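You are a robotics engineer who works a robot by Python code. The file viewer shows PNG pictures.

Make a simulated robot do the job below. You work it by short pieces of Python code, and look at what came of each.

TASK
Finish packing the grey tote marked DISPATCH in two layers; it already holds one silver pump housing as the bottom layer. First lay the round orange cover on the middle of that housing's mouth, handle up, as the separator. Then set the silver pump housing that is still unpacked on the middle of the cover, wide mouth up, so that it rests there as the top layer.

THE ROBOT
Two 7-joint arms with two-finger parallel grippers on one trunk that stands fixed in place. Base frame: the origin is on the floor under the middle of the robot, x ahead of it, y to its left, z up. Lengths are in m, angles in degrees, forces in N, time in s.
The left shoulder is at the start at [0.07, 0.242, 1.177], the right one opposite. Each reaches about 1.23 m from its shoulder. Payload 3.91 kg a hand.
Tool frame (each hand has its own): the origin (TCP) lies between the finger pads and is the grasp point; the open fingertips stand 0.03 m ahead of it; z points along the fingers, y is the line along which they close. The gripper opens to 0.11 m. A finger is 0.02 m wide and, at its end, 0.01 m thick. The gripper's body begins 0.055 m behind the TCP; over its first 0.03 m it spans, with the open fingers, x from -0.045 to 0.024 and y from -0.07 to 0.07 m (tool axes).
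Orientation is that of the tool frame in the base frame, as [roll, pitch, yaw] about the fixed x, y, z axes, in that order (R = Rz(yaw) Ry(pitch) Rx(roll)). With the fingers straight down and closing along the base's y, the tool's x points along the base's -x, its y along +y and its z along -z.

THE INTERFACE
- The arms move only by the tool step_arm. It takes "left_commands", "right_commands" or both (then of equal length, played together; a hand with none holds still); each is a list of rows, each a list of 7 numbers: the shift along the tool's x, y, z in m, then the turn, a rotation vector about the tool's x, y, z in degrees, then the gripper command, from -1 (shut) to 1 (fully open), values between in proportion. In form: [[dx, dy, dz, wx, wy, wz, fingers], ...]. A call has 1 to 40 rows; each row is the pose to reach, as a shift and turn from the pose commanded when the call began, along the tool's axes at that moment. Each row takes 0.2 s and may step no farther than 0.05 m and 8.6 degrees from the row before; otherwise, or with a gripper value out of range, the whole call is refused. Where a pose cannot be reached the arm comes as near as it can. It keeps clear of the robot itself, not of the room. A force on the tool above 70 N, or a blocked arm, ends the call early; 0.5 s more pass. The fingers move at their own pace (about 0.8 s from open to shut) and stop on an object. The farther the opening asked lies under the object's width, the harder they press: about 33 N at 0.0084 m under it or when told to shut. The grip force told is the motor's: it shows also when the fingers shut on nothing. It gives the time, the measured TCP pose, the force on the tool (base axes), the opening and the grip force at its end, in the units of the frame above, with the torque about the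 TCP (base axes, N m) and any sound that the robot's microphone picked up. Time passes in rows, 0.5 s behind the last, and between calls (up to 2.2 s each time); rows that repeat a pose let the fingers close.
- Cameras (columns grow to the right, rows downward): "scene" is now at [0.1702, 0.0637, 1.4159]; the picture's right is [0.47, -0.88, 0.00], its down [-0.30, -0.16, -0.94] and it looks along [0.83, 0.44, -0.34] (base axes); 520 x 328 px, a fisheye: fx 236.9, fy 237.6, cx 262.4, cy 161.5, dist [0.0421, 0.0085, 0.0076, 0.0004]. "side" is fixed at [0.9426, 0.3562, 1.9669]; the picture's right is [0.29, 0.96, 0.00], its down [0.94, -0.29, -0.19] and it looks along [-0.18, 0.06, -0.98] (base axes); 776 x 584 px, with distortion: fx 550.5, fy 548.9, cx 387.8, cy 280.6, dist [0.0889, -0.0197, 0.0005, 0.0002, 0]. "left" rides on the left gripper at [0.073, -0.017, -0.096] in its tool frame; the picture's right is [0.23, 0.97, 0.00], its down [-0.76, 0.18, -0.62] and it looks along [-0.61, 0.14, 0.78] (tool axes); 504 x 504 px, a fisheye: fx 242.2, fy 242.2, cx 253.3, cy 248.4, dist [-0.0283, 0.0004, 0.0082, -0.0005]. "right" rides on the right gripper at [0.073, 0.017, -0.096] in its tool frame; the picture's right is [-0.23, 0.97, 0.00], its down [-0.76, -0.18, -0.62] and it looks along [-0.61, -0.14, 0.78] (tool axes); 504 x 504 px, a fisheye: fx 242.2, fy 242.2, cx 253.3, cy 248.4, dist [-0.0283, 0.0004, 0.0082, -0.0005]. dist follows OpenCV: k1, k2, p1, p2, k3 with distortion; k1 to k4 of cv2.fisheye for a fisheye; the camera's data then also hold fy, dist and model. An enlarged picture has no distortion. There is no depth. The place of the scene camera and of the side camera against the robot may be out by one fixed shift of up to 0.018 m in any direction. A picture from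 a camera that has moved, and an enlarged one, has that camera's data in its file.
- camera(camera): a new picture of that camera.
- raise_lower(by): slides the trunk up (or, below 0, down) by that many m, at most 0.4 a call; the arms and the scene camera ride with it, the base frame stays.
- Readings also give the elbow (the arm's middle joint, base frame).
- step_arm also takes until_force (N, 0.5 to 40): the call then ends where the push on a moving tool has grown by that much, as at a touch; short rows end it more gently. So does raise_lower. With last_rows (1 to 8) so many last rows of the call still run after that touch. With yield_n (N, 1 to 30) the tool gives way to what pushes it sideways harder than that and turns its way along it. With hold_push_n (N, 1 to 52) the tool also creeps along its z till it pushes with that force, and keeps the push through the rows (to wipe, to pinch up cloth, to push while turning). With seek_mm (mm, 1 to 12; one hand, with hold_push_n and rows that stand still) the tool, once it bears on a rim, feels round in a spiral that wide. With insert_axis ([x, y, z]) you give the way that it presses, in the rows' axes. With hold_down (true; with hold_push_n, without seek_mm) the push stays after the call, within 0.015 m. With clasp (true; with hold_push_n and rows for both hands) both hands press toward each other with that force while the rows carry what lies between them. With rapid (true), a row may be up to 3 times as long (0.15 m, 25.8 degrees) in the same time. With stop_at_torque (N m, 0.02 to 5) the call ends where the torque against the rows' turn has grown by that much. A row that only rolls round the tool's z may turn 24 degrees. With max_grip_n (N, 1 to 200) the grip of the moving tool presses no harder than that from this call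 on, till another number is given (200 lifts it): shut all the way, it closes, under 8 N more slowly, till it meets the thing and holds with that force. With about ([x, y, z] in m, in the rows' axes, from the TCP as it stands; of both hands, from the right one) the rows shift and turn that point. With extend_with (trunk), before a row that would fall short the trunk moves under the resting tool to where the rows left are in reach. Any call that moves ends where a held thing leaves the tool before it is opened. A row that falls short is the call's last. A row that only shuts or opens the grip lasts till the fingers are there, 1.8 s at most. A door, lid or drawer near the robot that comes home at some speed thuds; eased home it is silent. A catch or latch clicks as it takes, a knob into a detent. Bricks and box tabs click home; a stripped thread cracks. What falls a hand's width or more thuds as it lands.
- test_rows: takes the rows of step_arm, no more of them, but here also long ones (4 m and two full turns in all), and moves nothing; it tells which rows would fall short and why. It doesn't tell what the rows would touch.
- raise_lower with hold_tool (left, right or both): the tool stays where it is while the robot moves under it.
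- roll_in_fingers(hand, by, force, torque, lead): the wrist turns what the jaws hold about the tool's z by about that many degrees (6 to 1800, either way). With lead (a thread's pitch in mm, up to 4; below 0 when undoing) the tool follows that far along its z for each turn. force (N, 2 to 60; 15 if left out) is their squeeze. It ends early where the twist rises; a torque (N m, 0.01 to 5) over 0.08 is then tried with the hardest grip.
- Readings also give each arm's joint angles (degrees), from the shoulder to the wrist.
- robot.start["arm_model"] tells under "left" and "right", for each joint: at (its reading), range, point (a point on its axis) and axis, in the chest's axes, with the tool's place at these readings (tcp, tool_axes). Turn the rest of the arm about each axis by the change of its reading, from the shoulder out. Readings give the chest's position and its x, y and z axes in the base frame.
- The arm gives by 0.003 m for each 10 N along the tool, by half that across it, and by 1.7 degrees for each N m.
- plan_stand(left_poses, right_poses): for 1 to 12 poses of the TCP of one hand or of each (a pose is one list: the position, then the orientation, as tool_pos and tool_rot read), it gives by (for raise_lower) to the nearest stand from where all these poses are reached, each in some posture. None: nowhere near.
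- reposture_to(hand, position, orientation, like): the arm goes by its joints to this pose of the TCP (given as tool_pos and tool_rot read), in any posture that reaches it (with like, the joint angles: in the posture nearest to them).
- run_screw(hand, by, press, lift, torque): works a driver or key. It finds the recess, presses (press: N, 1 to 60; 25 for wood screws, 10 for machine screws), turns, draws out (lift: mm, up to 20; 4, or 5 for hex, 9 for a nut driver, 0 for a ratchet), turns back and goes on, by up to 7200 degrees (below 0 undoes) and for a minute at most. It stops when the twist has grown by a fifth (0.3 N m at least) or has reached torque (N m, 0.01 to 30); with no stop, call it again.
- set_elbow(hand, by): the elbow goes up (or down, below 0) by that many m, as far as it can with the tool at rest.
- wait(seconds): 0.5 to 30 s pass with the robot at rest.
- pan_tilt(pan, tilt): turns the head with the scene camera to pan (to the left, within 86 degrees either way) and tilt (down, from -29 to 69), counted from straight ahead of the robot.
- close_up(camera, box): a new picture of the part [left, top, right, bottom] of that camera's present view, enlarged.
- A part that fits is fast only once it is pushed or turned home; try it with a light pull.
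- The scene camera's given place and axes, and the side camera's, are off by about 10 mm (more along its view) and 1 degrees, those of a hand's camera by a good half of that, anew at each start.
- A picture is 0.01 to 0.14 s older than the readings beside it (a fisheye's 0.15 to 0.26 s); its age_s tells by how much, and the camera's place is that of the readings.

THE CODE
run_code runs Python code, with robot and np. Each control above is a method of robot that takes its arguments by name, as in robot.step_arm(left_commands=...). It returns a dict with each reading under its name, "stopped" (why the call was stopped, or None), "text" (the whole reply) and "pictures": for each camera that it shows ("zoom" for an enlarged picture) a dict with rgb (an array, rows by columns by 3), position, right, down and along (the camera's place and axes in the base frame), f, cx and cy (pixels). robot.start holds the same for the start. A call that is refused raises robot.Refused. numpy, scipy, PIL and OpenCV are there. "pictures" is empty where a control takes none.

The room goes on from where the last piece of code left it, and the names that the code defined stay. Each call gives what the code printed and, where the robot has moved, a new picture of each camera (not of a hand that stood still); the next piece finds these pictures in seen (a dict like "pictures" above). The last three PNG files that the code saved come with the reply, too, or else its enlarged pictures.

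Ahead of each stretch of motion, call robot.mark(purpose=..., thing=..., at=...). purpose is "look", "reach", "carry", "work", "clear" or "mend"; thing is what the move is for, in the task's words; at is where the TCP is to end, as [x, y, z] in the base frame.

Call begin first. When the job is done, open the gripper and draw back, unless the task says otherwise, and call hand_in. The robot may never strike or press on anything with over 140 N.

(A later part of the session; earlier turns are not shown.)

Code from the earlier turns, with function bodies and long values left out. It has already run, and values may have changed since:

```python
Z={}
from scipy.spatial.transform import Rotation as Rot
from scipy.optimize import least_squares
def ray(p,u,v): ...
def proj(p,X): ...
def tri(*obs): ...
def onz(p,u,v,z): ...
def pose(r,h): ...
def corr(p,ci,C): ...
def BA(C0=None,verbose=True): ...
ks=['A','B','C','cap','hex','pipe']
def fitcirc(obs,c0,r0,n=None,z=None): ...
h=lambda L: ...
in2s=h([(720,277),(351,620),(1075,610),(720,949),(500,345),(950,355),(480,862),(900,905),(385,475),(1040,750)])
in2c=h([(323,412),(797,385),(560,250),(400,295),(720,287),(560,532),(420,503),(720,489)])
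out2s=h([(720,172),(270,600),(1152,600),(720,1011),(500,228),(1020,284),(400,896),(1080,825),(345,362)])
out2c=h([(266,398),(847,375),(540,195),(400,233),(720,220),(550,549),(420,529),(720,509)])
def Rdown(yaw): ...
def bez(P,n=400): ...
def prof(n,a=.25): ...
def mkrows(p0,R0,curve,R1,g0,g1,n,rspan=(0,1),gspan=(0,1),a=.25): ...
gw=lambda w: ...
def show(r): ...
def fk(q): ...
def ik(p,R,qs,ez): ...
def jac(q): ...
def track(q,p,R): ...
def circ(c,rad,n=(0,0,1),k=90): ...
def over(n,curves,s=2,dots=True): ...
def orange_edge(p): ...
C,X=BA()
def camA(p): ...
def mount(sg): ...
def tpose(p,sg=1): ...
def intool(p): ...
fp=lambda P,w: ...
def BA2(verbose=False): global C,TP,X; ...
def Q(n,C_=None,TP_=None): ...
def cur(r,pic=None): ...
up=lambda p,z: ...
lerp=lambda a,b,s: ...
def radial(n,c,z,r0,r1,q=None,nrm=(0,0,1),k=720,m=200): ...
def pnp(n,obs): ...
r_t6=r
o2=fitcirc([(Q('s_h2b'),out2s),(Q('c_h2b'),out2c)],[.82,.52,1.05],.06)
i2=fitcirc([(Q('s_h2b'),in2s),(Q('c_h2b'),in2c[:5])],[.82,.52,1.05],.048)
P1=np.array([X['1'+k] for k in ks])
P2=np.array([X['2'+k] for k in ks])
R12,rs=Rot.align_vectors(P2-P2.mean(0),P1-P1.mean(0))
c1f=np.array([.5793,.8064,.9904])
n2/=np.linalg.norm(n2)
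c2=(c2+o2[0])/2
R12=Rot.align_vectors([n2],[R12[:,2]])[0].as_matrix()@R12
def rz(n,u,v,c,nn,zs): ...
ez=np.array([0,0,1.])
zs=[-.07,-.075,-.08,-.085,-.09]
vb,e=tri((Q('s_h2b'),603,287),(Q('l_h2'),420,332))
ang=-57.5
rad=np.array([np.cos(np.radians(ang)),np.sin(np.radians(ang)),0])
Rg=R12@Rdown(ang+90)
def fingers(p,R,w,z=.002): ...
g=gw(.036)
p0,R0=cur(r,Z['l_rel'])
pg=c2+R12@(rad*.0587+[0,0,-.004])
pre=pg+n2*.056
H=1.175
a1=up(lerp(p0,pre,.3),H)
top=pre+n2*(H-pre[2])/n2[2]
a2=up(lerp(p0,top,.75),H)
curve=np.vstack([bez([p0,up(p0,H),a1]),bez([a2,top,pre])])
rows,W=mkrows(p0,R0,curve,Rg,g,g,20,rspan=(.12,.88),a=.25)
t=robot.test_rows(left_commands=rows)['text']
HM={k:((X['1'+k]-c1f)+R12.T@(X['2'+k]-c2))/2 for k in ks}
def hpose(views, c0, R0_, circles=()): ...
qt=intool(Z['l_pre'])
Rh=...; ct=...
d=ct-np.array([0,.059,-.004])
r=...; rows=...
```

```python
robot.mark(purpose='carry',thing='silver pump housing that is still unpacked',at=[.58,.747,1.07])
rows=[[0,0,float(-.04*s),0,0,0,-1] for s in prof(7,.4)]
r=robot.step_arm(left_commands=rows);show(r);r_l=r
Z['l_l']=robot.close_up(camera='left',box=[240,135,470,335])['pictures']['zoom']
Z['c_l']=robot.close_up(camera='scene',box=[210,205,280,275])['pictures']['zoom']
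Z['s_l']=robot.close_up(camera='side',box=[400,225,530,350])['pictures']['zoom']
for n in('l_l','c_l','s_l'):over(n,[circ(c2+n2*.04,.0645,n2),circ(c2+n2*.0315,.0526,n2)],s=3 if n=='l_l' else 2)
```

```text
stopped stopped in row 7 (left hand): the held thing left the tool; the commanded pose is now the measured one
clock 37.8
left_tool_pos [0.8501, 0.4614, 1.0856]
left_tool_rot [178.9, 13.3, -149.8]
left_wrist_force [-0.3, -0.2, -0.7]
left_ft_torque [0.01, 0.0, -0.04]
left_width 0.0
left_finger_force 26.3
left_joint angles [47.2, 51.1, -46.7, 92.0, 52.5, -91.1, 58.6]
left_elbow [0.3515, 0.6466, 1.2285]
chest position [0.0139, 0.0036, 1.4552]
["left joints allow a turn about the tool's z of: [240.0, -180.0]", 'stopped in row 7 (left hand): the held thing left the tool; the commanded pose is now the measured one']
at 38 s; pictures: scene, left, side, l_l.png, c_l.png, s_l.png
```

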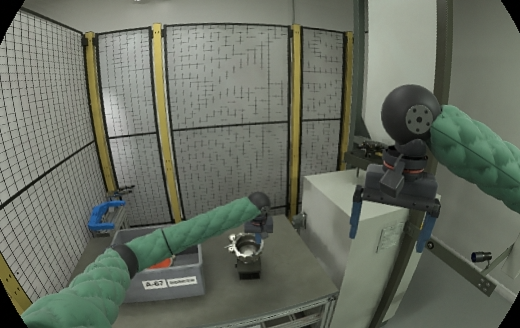

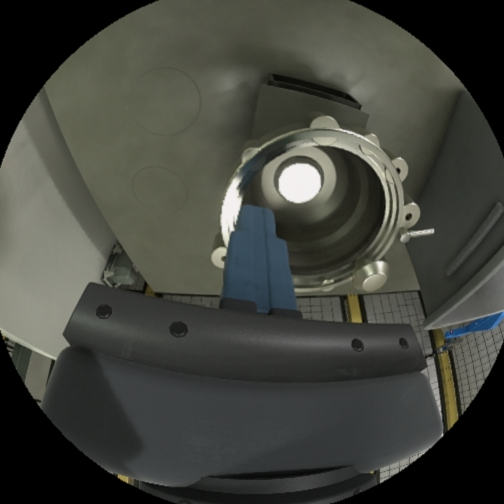

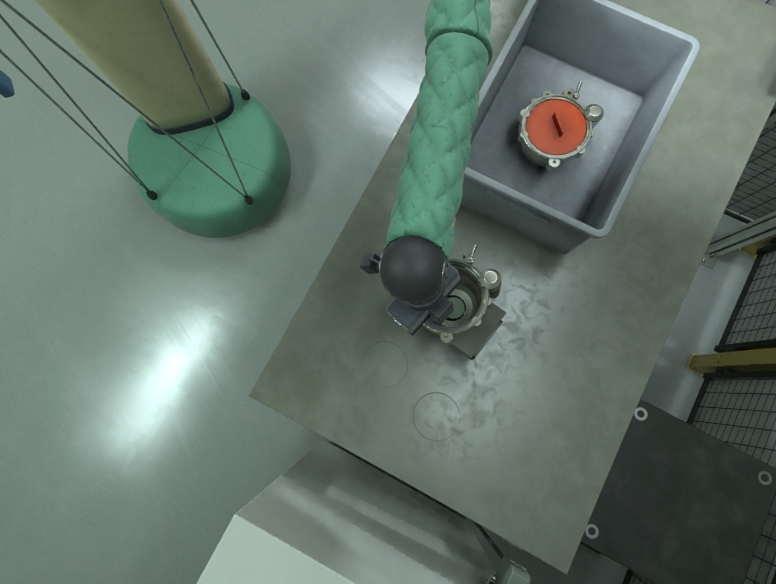

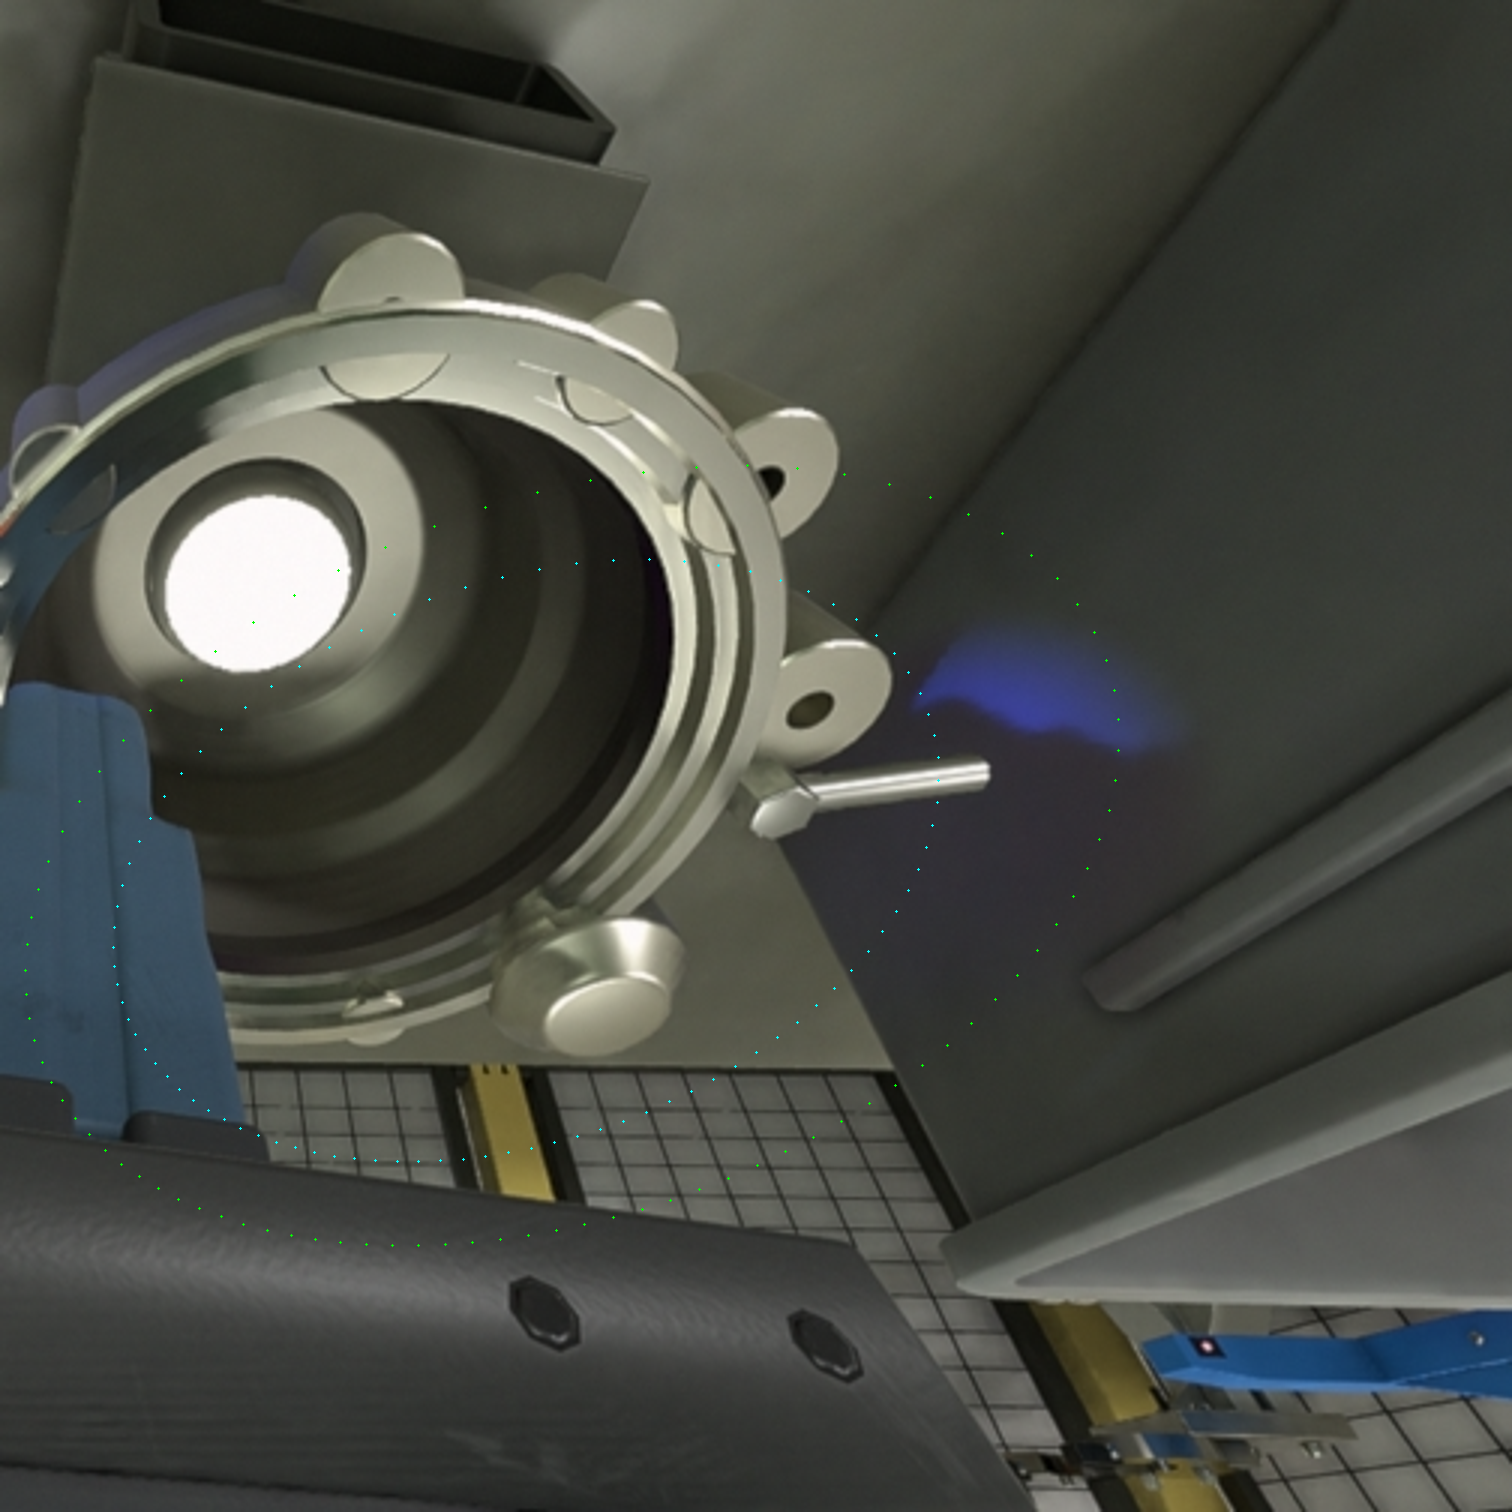

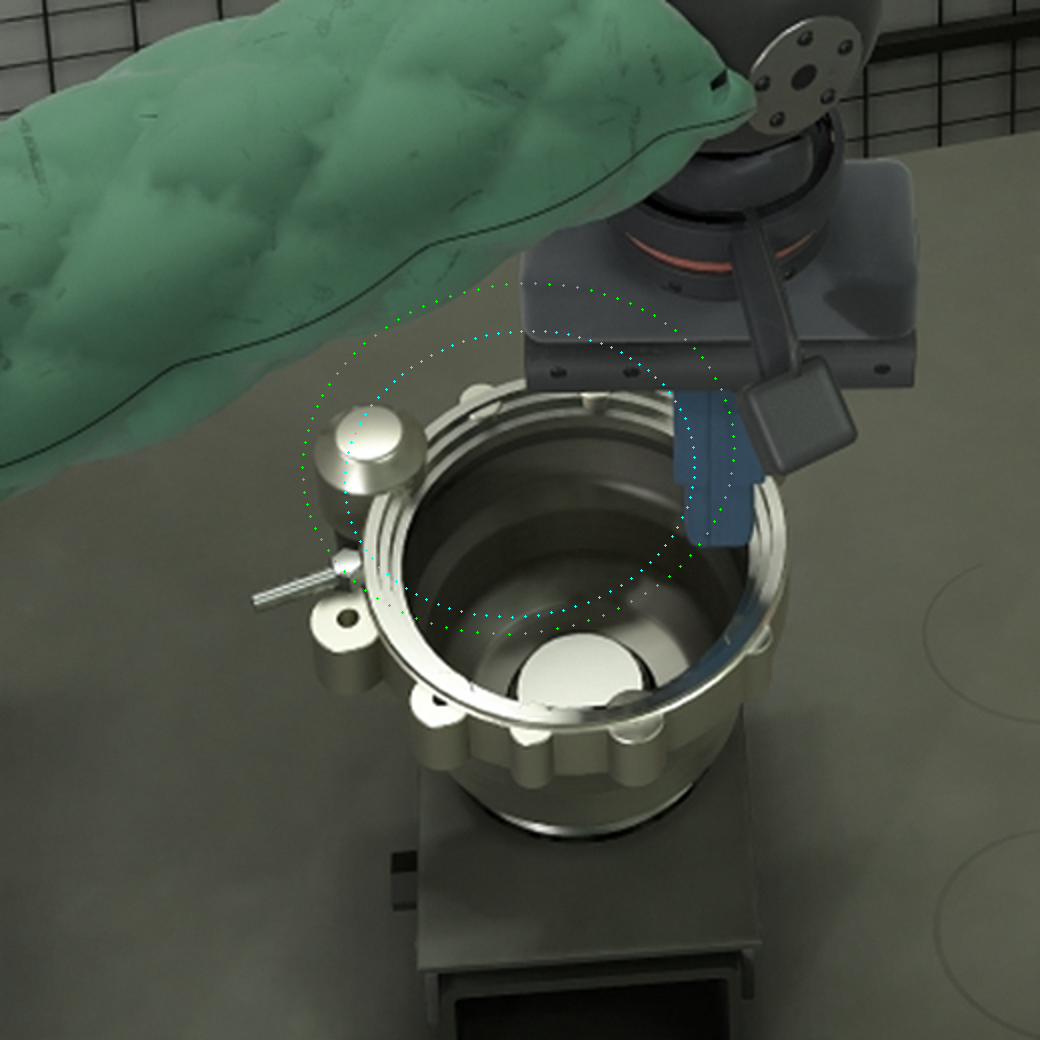

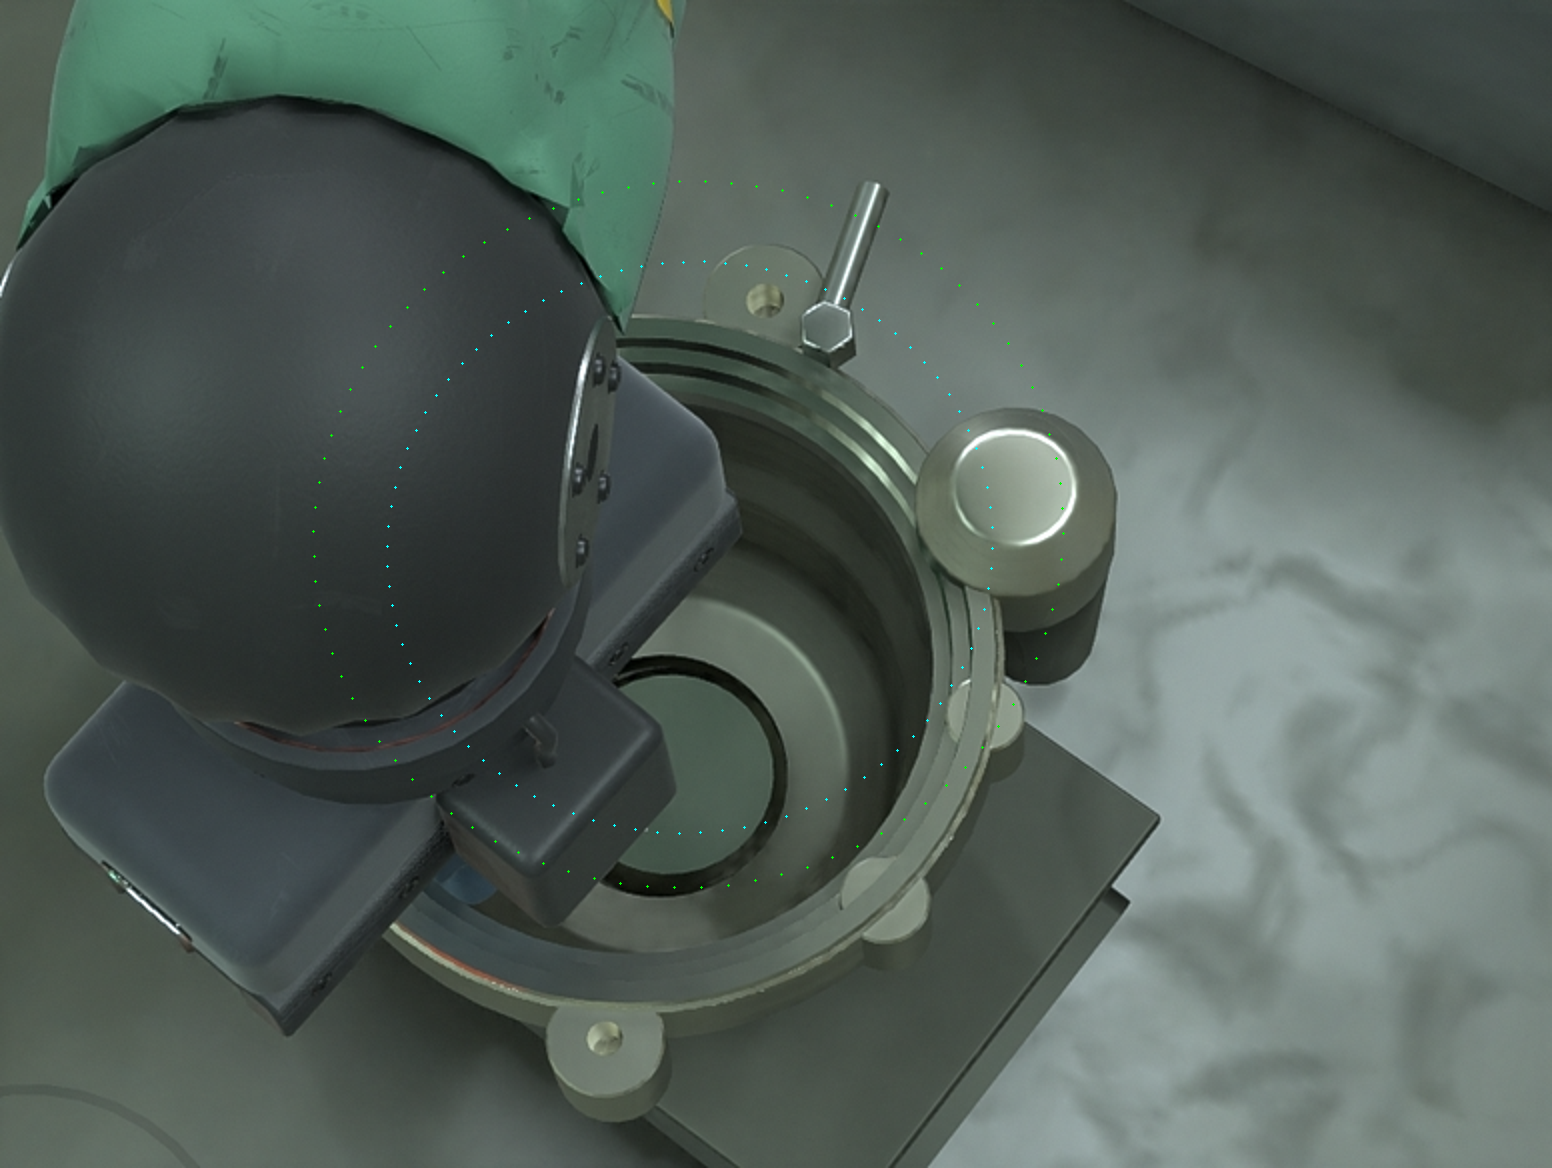

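```python
def onx(q,u,v,x):
    o,d=ray(q,u,v);return (o+d*(x-o[0])/d[0]).round(4)
q=intool(Z['l_cov'])
for uv in((412,518),(360,507),(335,525),(322,565),(310,614),(273,614),(240,712),(178,888),(150,893),(667,571),(715,580),(735,610),(757,694),(802,711),(850,840),(902,1000)):
    P=onx(q,uv[0]/2,uv[1]/2,.0095);print(uv,round(abs(P[1])-.0175,4),P[2])
qt=intool(Z['l_l']);t3=lambda L:(np.array(L)+.5)/3-.5
obs={'B':t3((810,710)),'C':t3((765,486)),'cap':t3((607,1015)),'hex':t3((785,813))}
lip=t3([(400,399),(672,640),(600,484),(230,976),(400,957),(600,815),(500,420),(655,720)])
p0,R0=cur(r_l,Z['l_l'])
ct,Rh=hpose([(qt,obs)],R0.T@(c2-p0),R0.T@R12,[(qt,lip,.0526,-.0085)]);print('tool',ct.round(4),Rh[:,2].round(4),'base',(p0+R0@ct).round(4),(R0@Rh[:,2]).round(4))
cb,Rb=hpose([(Q('s_l'),{'A':(302.3,519.3),'B':(382.3,149.3),'cap':(507.3,243.3),'hex':(413.3,162.8)}),(Q('c_l'),{'B':(173.5,309),'C':(219.5,349),'cap':(184.5,217),'hex':(173,281)})],c2,R12,[(Q('c_l'),h([(405,560),(752,550),(580,707),(450,662),(700,657),(470,445)]),.0526,-.0085)])
print(cb.round(4),Rb[:,2].round(4),'moved',(cb-c2).round(4),'in tool',(R0.T@(cb-p0)).round(4),(R0.T@Rb[:,2]).round(4),(R0.T@n2).round(4))
Z['l_peg']=robot.close_up(camera='left',box=[260,145,340,225])['pictures']['zoom']
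Z['l_l2']=robot.close_up(camera='left',box=[195,105,435,305])['pictures']['zoom']
over('l_peg',[]);over('l_l2',[circ(cb,.0645,Rb[:,2]),circ(cb-Rb[:,2]*.0085,.0526,Rb[:,2])],s=3)
```

```text
(412, 518) 0.0009 0.0299
(360, 507) 0.0081 0.03
(335, 525) 0.0106 0.0237
(322, 565) 0.0108 0.0132
(310, 614) 0.0105 0.0022
(273, 614) 0.0144 0.0008
(240, 712) 0.0143 -0.0171
(178, 888) 0.0144 -0.0402
(150, 893) 0.0163 -0.0411
(667, 571) 0.0012 0.0295
(715, 580) 0.0086 0.0298
(735, 610) 0.0103 0.0223
(757, 694) 0.0097 0.0029
(802, 711) 0.0152 0.001
(850, 840) 0.0154 -0.0209
(902, 1000) 0.0148 -0.0411
rms 1.13
tool [0.0021 0.0447 0.034 ] [ 0.0151  0.0259 -0.9996] base [0.8327 0.5033 1.0529] [-0.2146 -0.1155  0.9698]
rms 1.55
[0.8331 0.5034 1.0536] [-0.2169 -0.1355  0.9667] moved [ 0.0064 -0.0148  0.0009] in tool [0.0016 0.0446 0.0335] [ 0.0275  0.0097 -0.9996] [-6.0e-04  3.7e-03 -1.0e+00]
at 38 s; pictures: l_peg.png, l_l2.png
```

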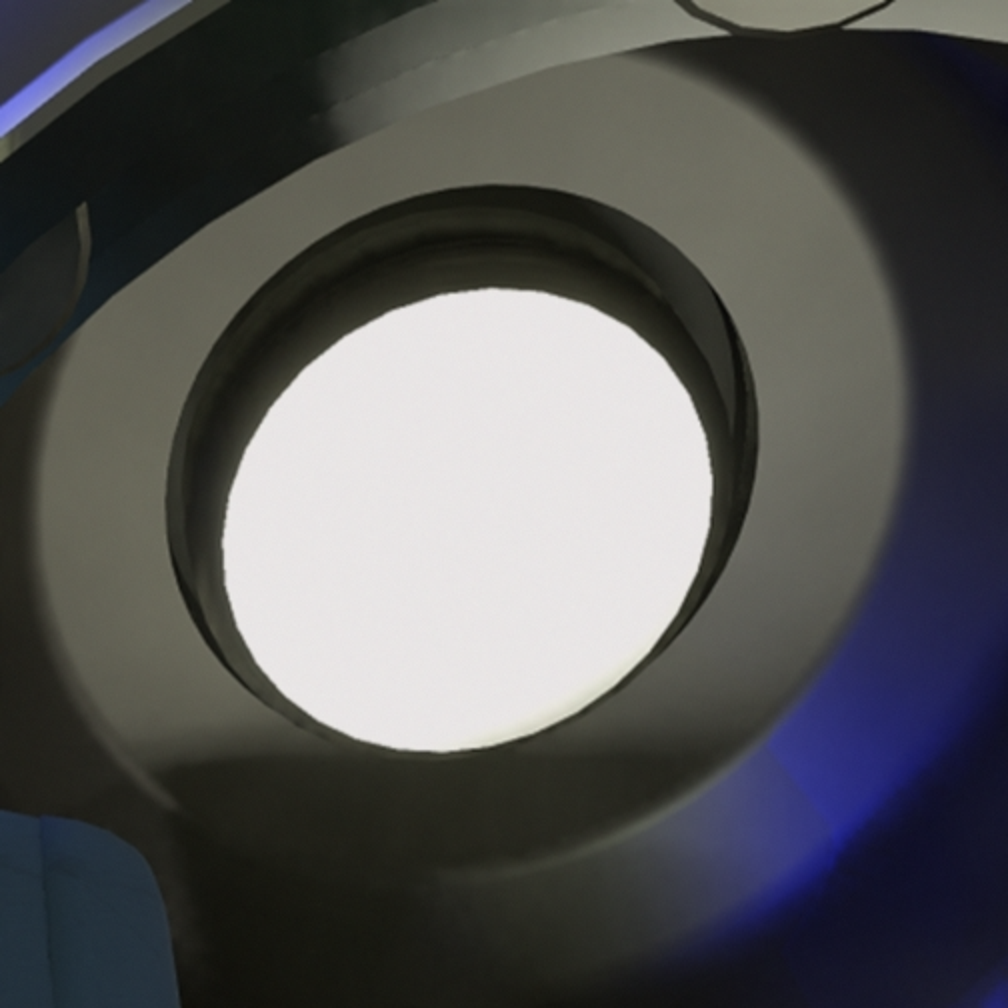

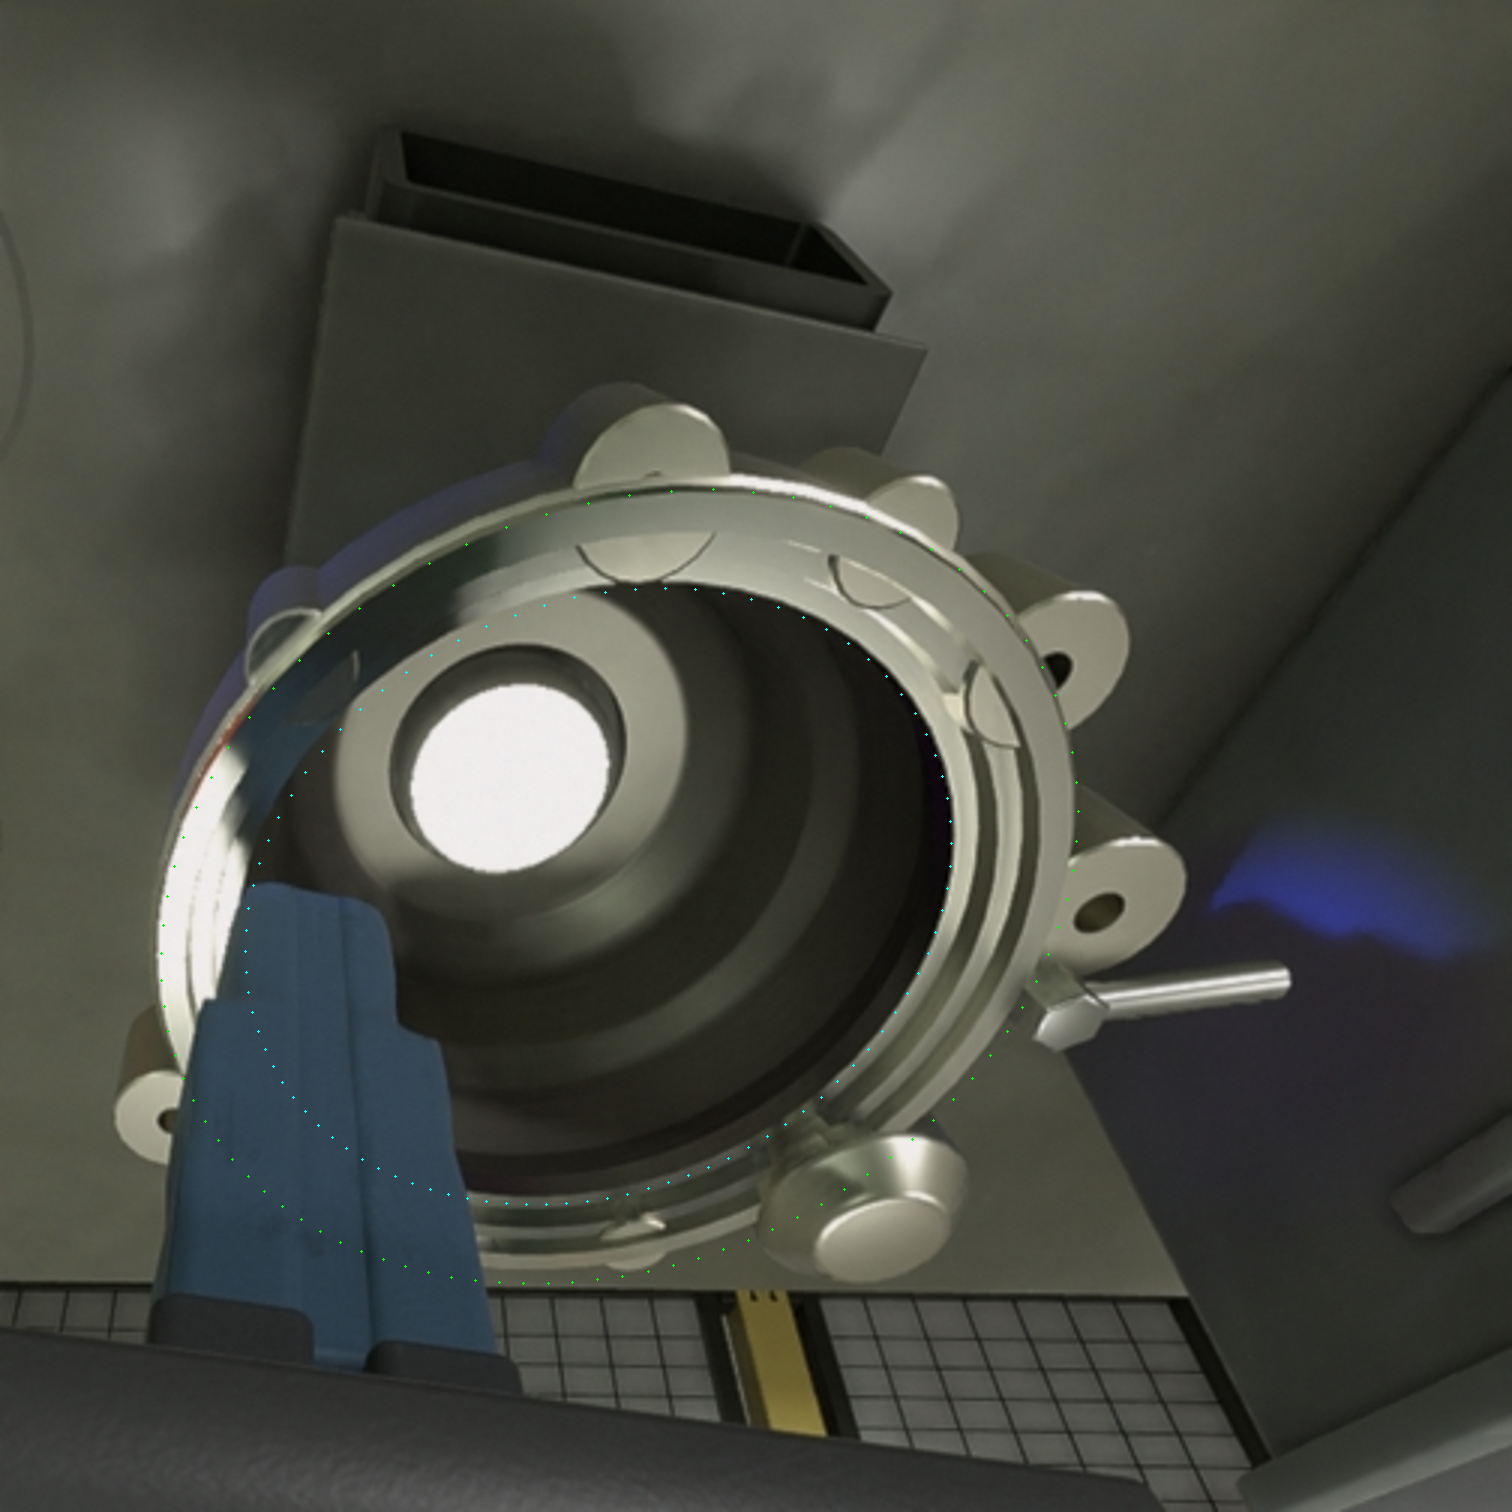

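```python
d=np.array([.0017,.0447,.0338])
robot.mark(purpose='mend',thing='silver pump housing that is still unpacked',at=[float(x) for x in p0+R0@d])
cvv=bez([[0,0,0],[d[0],d[1]*.9,-.002],[d[0],d[1],.008],d])
rows,W=mkrows(np.zeros(3),np.eye(3),cvv,Rot.from_rotvec([.5,-.35,0],degrees=True).as_matrix(),-1,gw(.066),8,rspan=(0,.8),gspan=(.2,1),a=.3)
for rw in rows:print(np.round(rw[:3],4),'finger back at r',round(d[1]-rw[1]+(rw[6]+1)*.0275+.0105,4))
rows+=[rows[-1][:6]+[gw(.078)],rows[-1][:6]+[gw(.09)],rows[-1][:6]+[1.],rows[-1][:6]+[1.]]
r=robot.step_arm(left_commands=rows);show(r);r_g2=r
Z['l_g2']=robot.close_up(camera='left',box=[120,110,400,340])['pictures']['zoom']
Z['c_g2']=robot.close_up(camera='scene',box=[210,210,280,280])['pictures']['zoom']
for n in('l_g2','c_g2'):over(n,[circ(cb,.0645,n2),circ(cb-n2*.0085,.0526,n2)],s=3 if n[0]=='l' else 2)
Rr=pose(r,'left')[1];print('tool force',Rr.T@r['left_wrist_force'],Rr.T@r['left_ft_torque'])
```

```text
[ 0.0001  0.0033 -0.0001] finger back at r 0.0519
[ 0.0005  0.0113 -0.0002] finger back at r 0.0439
[0.0009 0.0226 0.0006] finger back at r 0.0381
[0.0013 0.0335 0.0038] finger back at r 0.0341
[0.0016 0.0414 0.0117] finger back at r 0.0331
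[0.0017 0.0442 0.0225] finger back at r 0.0371
[0.0017 0.0447 0.0305] finger back at r 0.0415
[0.0017 0.0447 0.0338] finger back at r 0.0435
stopped stopped in row 2 (left hand): the held thing left the tool; the commanded pose is now the measured one
clock 38.5
left_tool_pos [0.8464, 0.4672, 1.0871]
left_tool_rot [179.0, 13.3, -149.8]
left_wrist_force [-0.1, 0.5, 0.1]
left_ft_torque [-0.02, 0.01, 0.04]
left_width 0.0
left_finger_force 25.5
left_joint angles [46.8, 51.8, -46.4, 92.5, 52.8, -91.0, 58.5]
left_elbow [0.3473, 0.6491, 1.231]
chest position [0.0138, 0.0041, 1.4552]
["left joints allow a turn about the tool's z of: [240.0, -180.0]", 'stopped in row 2 (left hand): the held thing left the tool; the commanded pose is now the measured one']
tool force [-0.18365977  0.48340156 -0.05091194] [ 0.00272461  0.01942887 -0.04141371]
at 38 s; pictures: scene, left, side, l_g2.png, c_g2.png
```

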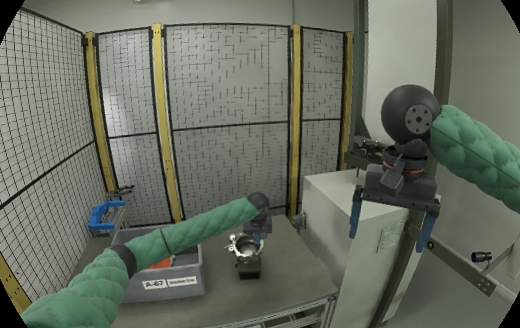

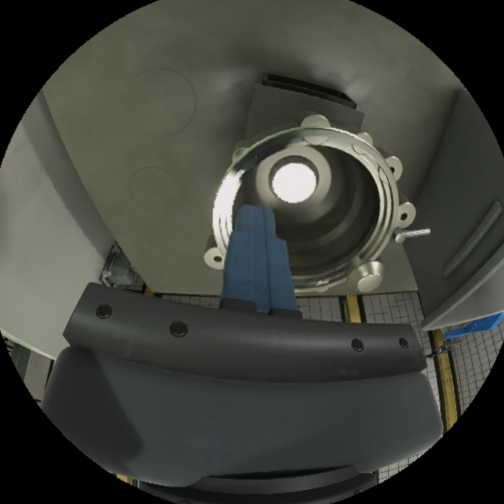

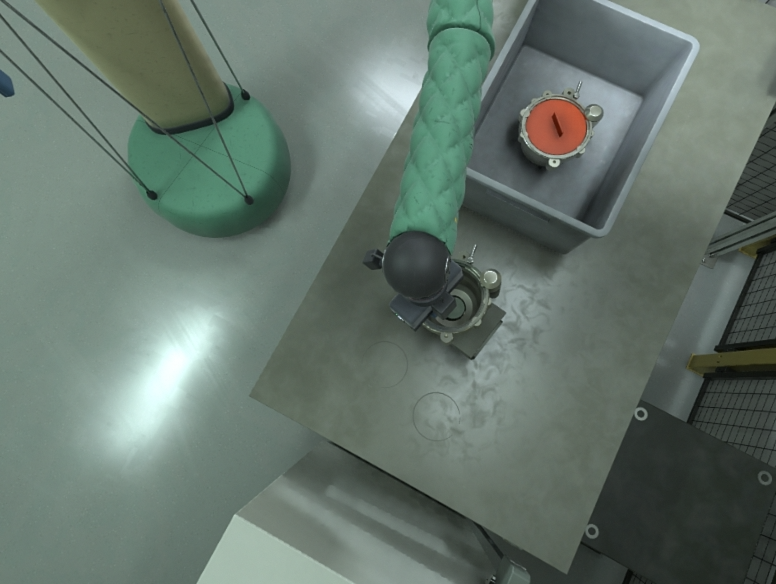

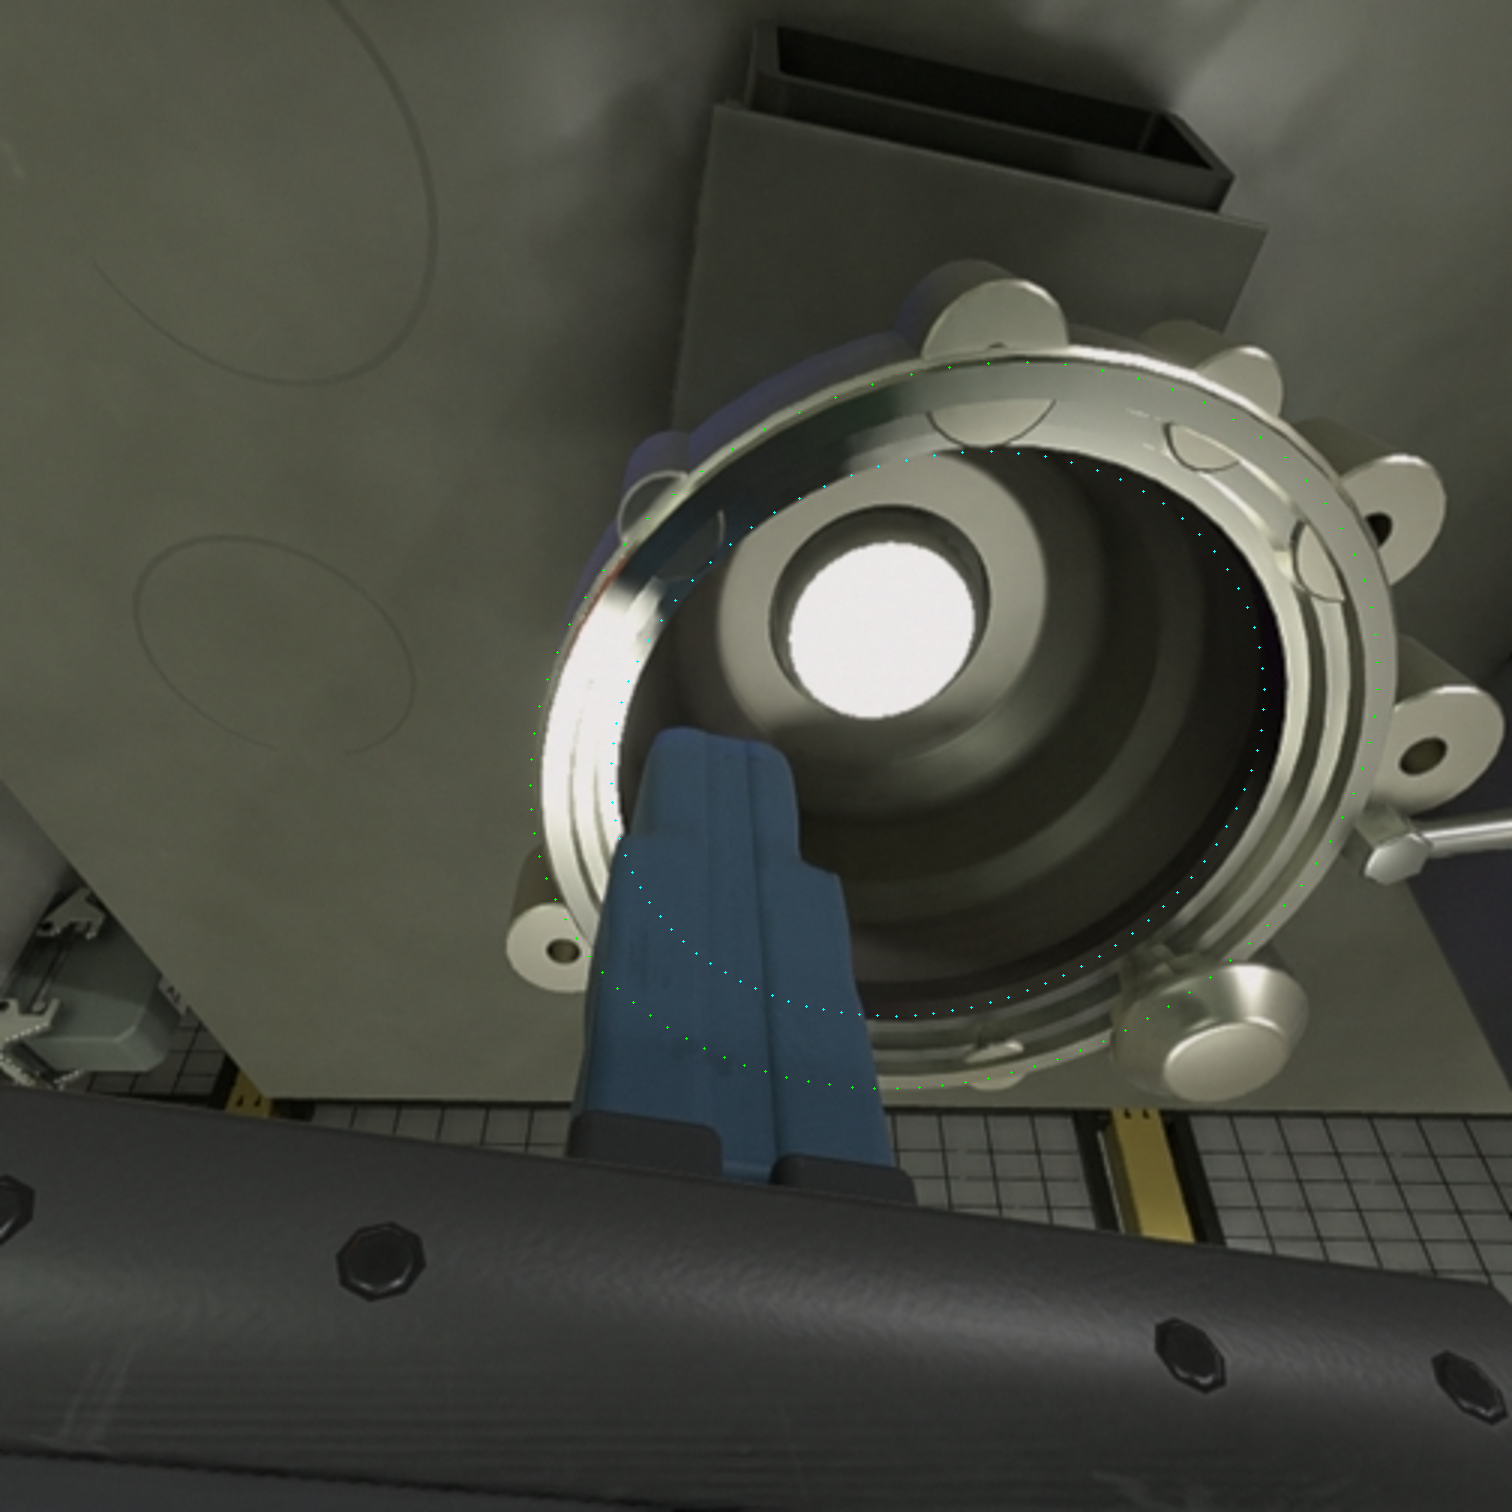

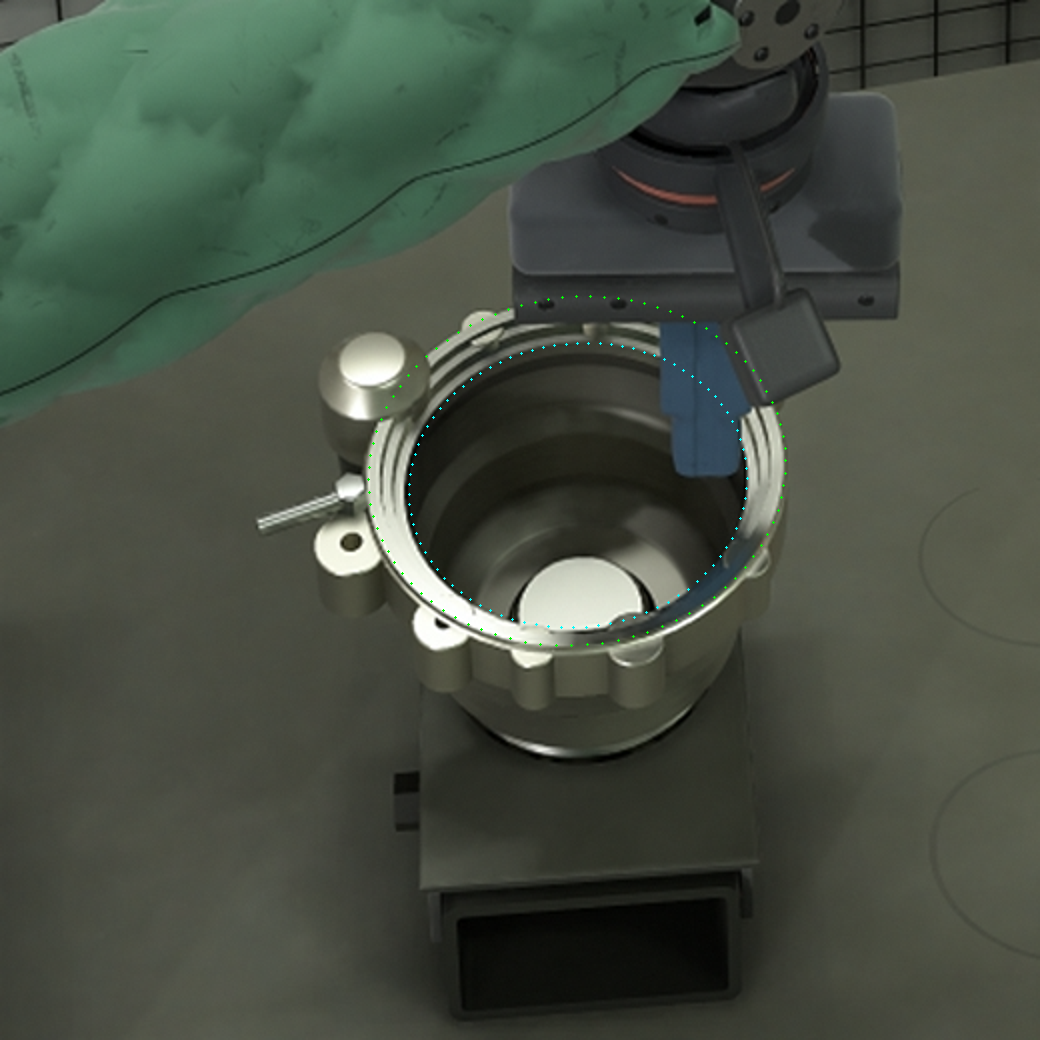

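```python
qt=intool(Z['l_g2']);p0,R0=cur(r_g2,Z['l_g2'])
obs={'A':t3((563,950)),'B':t3((1422,755)),'C':t3((1372,529)),'cap':t3((1227,1062)),'hex':t3((1396,860))}
lip=t3([(1010,446),(1286,680),(619,770),(900,1020),(1100,967),(1200,520),(780,511),(1230,845),(650,645)])
ct,Rh=hpose([(qt,obs)],R0.T@(cb-p0),R0.T@Rb,[(qt,lip,.0526,-.0085)]);print('tool',ct.round(4),Rh[:,2].round(4),(R0.T@(cb-p0)).round(4))
d=ct.copy()
if np.linalg.norm(d-R0.T@(cb-p0))<.003:
    robot.mark(purpose='mend',thing='silver pump housing that is still unpacked',at=[float(x) for x in p0+R0@d])
    cvv=bez([[0,0,0],[d[0],d[1]*.9,-.001],[d[0],d[1],.008],d])
    rows,W=mkrows(np.zeros(3),np.eye(3),cvv,Rot.from_rotvec([.5,-.35,0],degrees=True).as_matrix(),gw(.024),gw(.066),8,rspan=(0,.8),gspan=(.1,1),a=.3)
    rows+=[rows[-1][:6]+[gw(.078)],rows[-1][:6]+[1.],rows[-1][:6]+[1.]]
    r=robot.step_arm(left_commands=rows);show(r);r_g3=r
    Z['l_g3']=robot.close_up(camera='left',box=[120,110,400,340])['pictures']['zoom']
    Z['c_g3']=robot.close_up(camera='scene',box=[210,210,280,280])['pictures']['zoom']
    for n in('l_g3','c_g3'):over(n,[circ(cb,.0645,n2),circ(cb-n2*.0085,.0526,n2)],s=3 if n[0]=='l' else 2)
    Rr=pose(r,'left')[1];print('tool force',Rr.T@r['left_wrist_force'],Rr.T@r['left_ft_torque'])
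```

```text
rms 1.05
tool [0.0011 0.0387 0.0346] [ 0.0111 -0.0125 -0.9999] [0.0006 0.0374 0.0351]
stopped None
clock 45.6
left_tool_pos [0.8329, 0.5036, 1.054]
left_tool_rot [179.6, 13.8, -149.7]
left_wrist_force [3.3, -0.2, 0.6]
left_ft_torque [0.02, -0.11, 0.06]
left_width 0.0825
left_finger_force 0.0
left_joint angles [43.2, 54.4, -45.5, 91.8, 52.8, -86.4, 56.5]
left_elbow [0.3181, 0.6681, 1.2265]
chest position [0.0141, 0.0041, 1.4552]
["left joints allow a turn about the tool's z of: [230.0, -190.0]"]
tool force [-2.81208821 -1.83808429  0.0600502 ] [ 0.02281458 -0.10459105 -0.06811906]
at 47 s; pictures: scene, left, side, l_g3.png, c_g3.png
```

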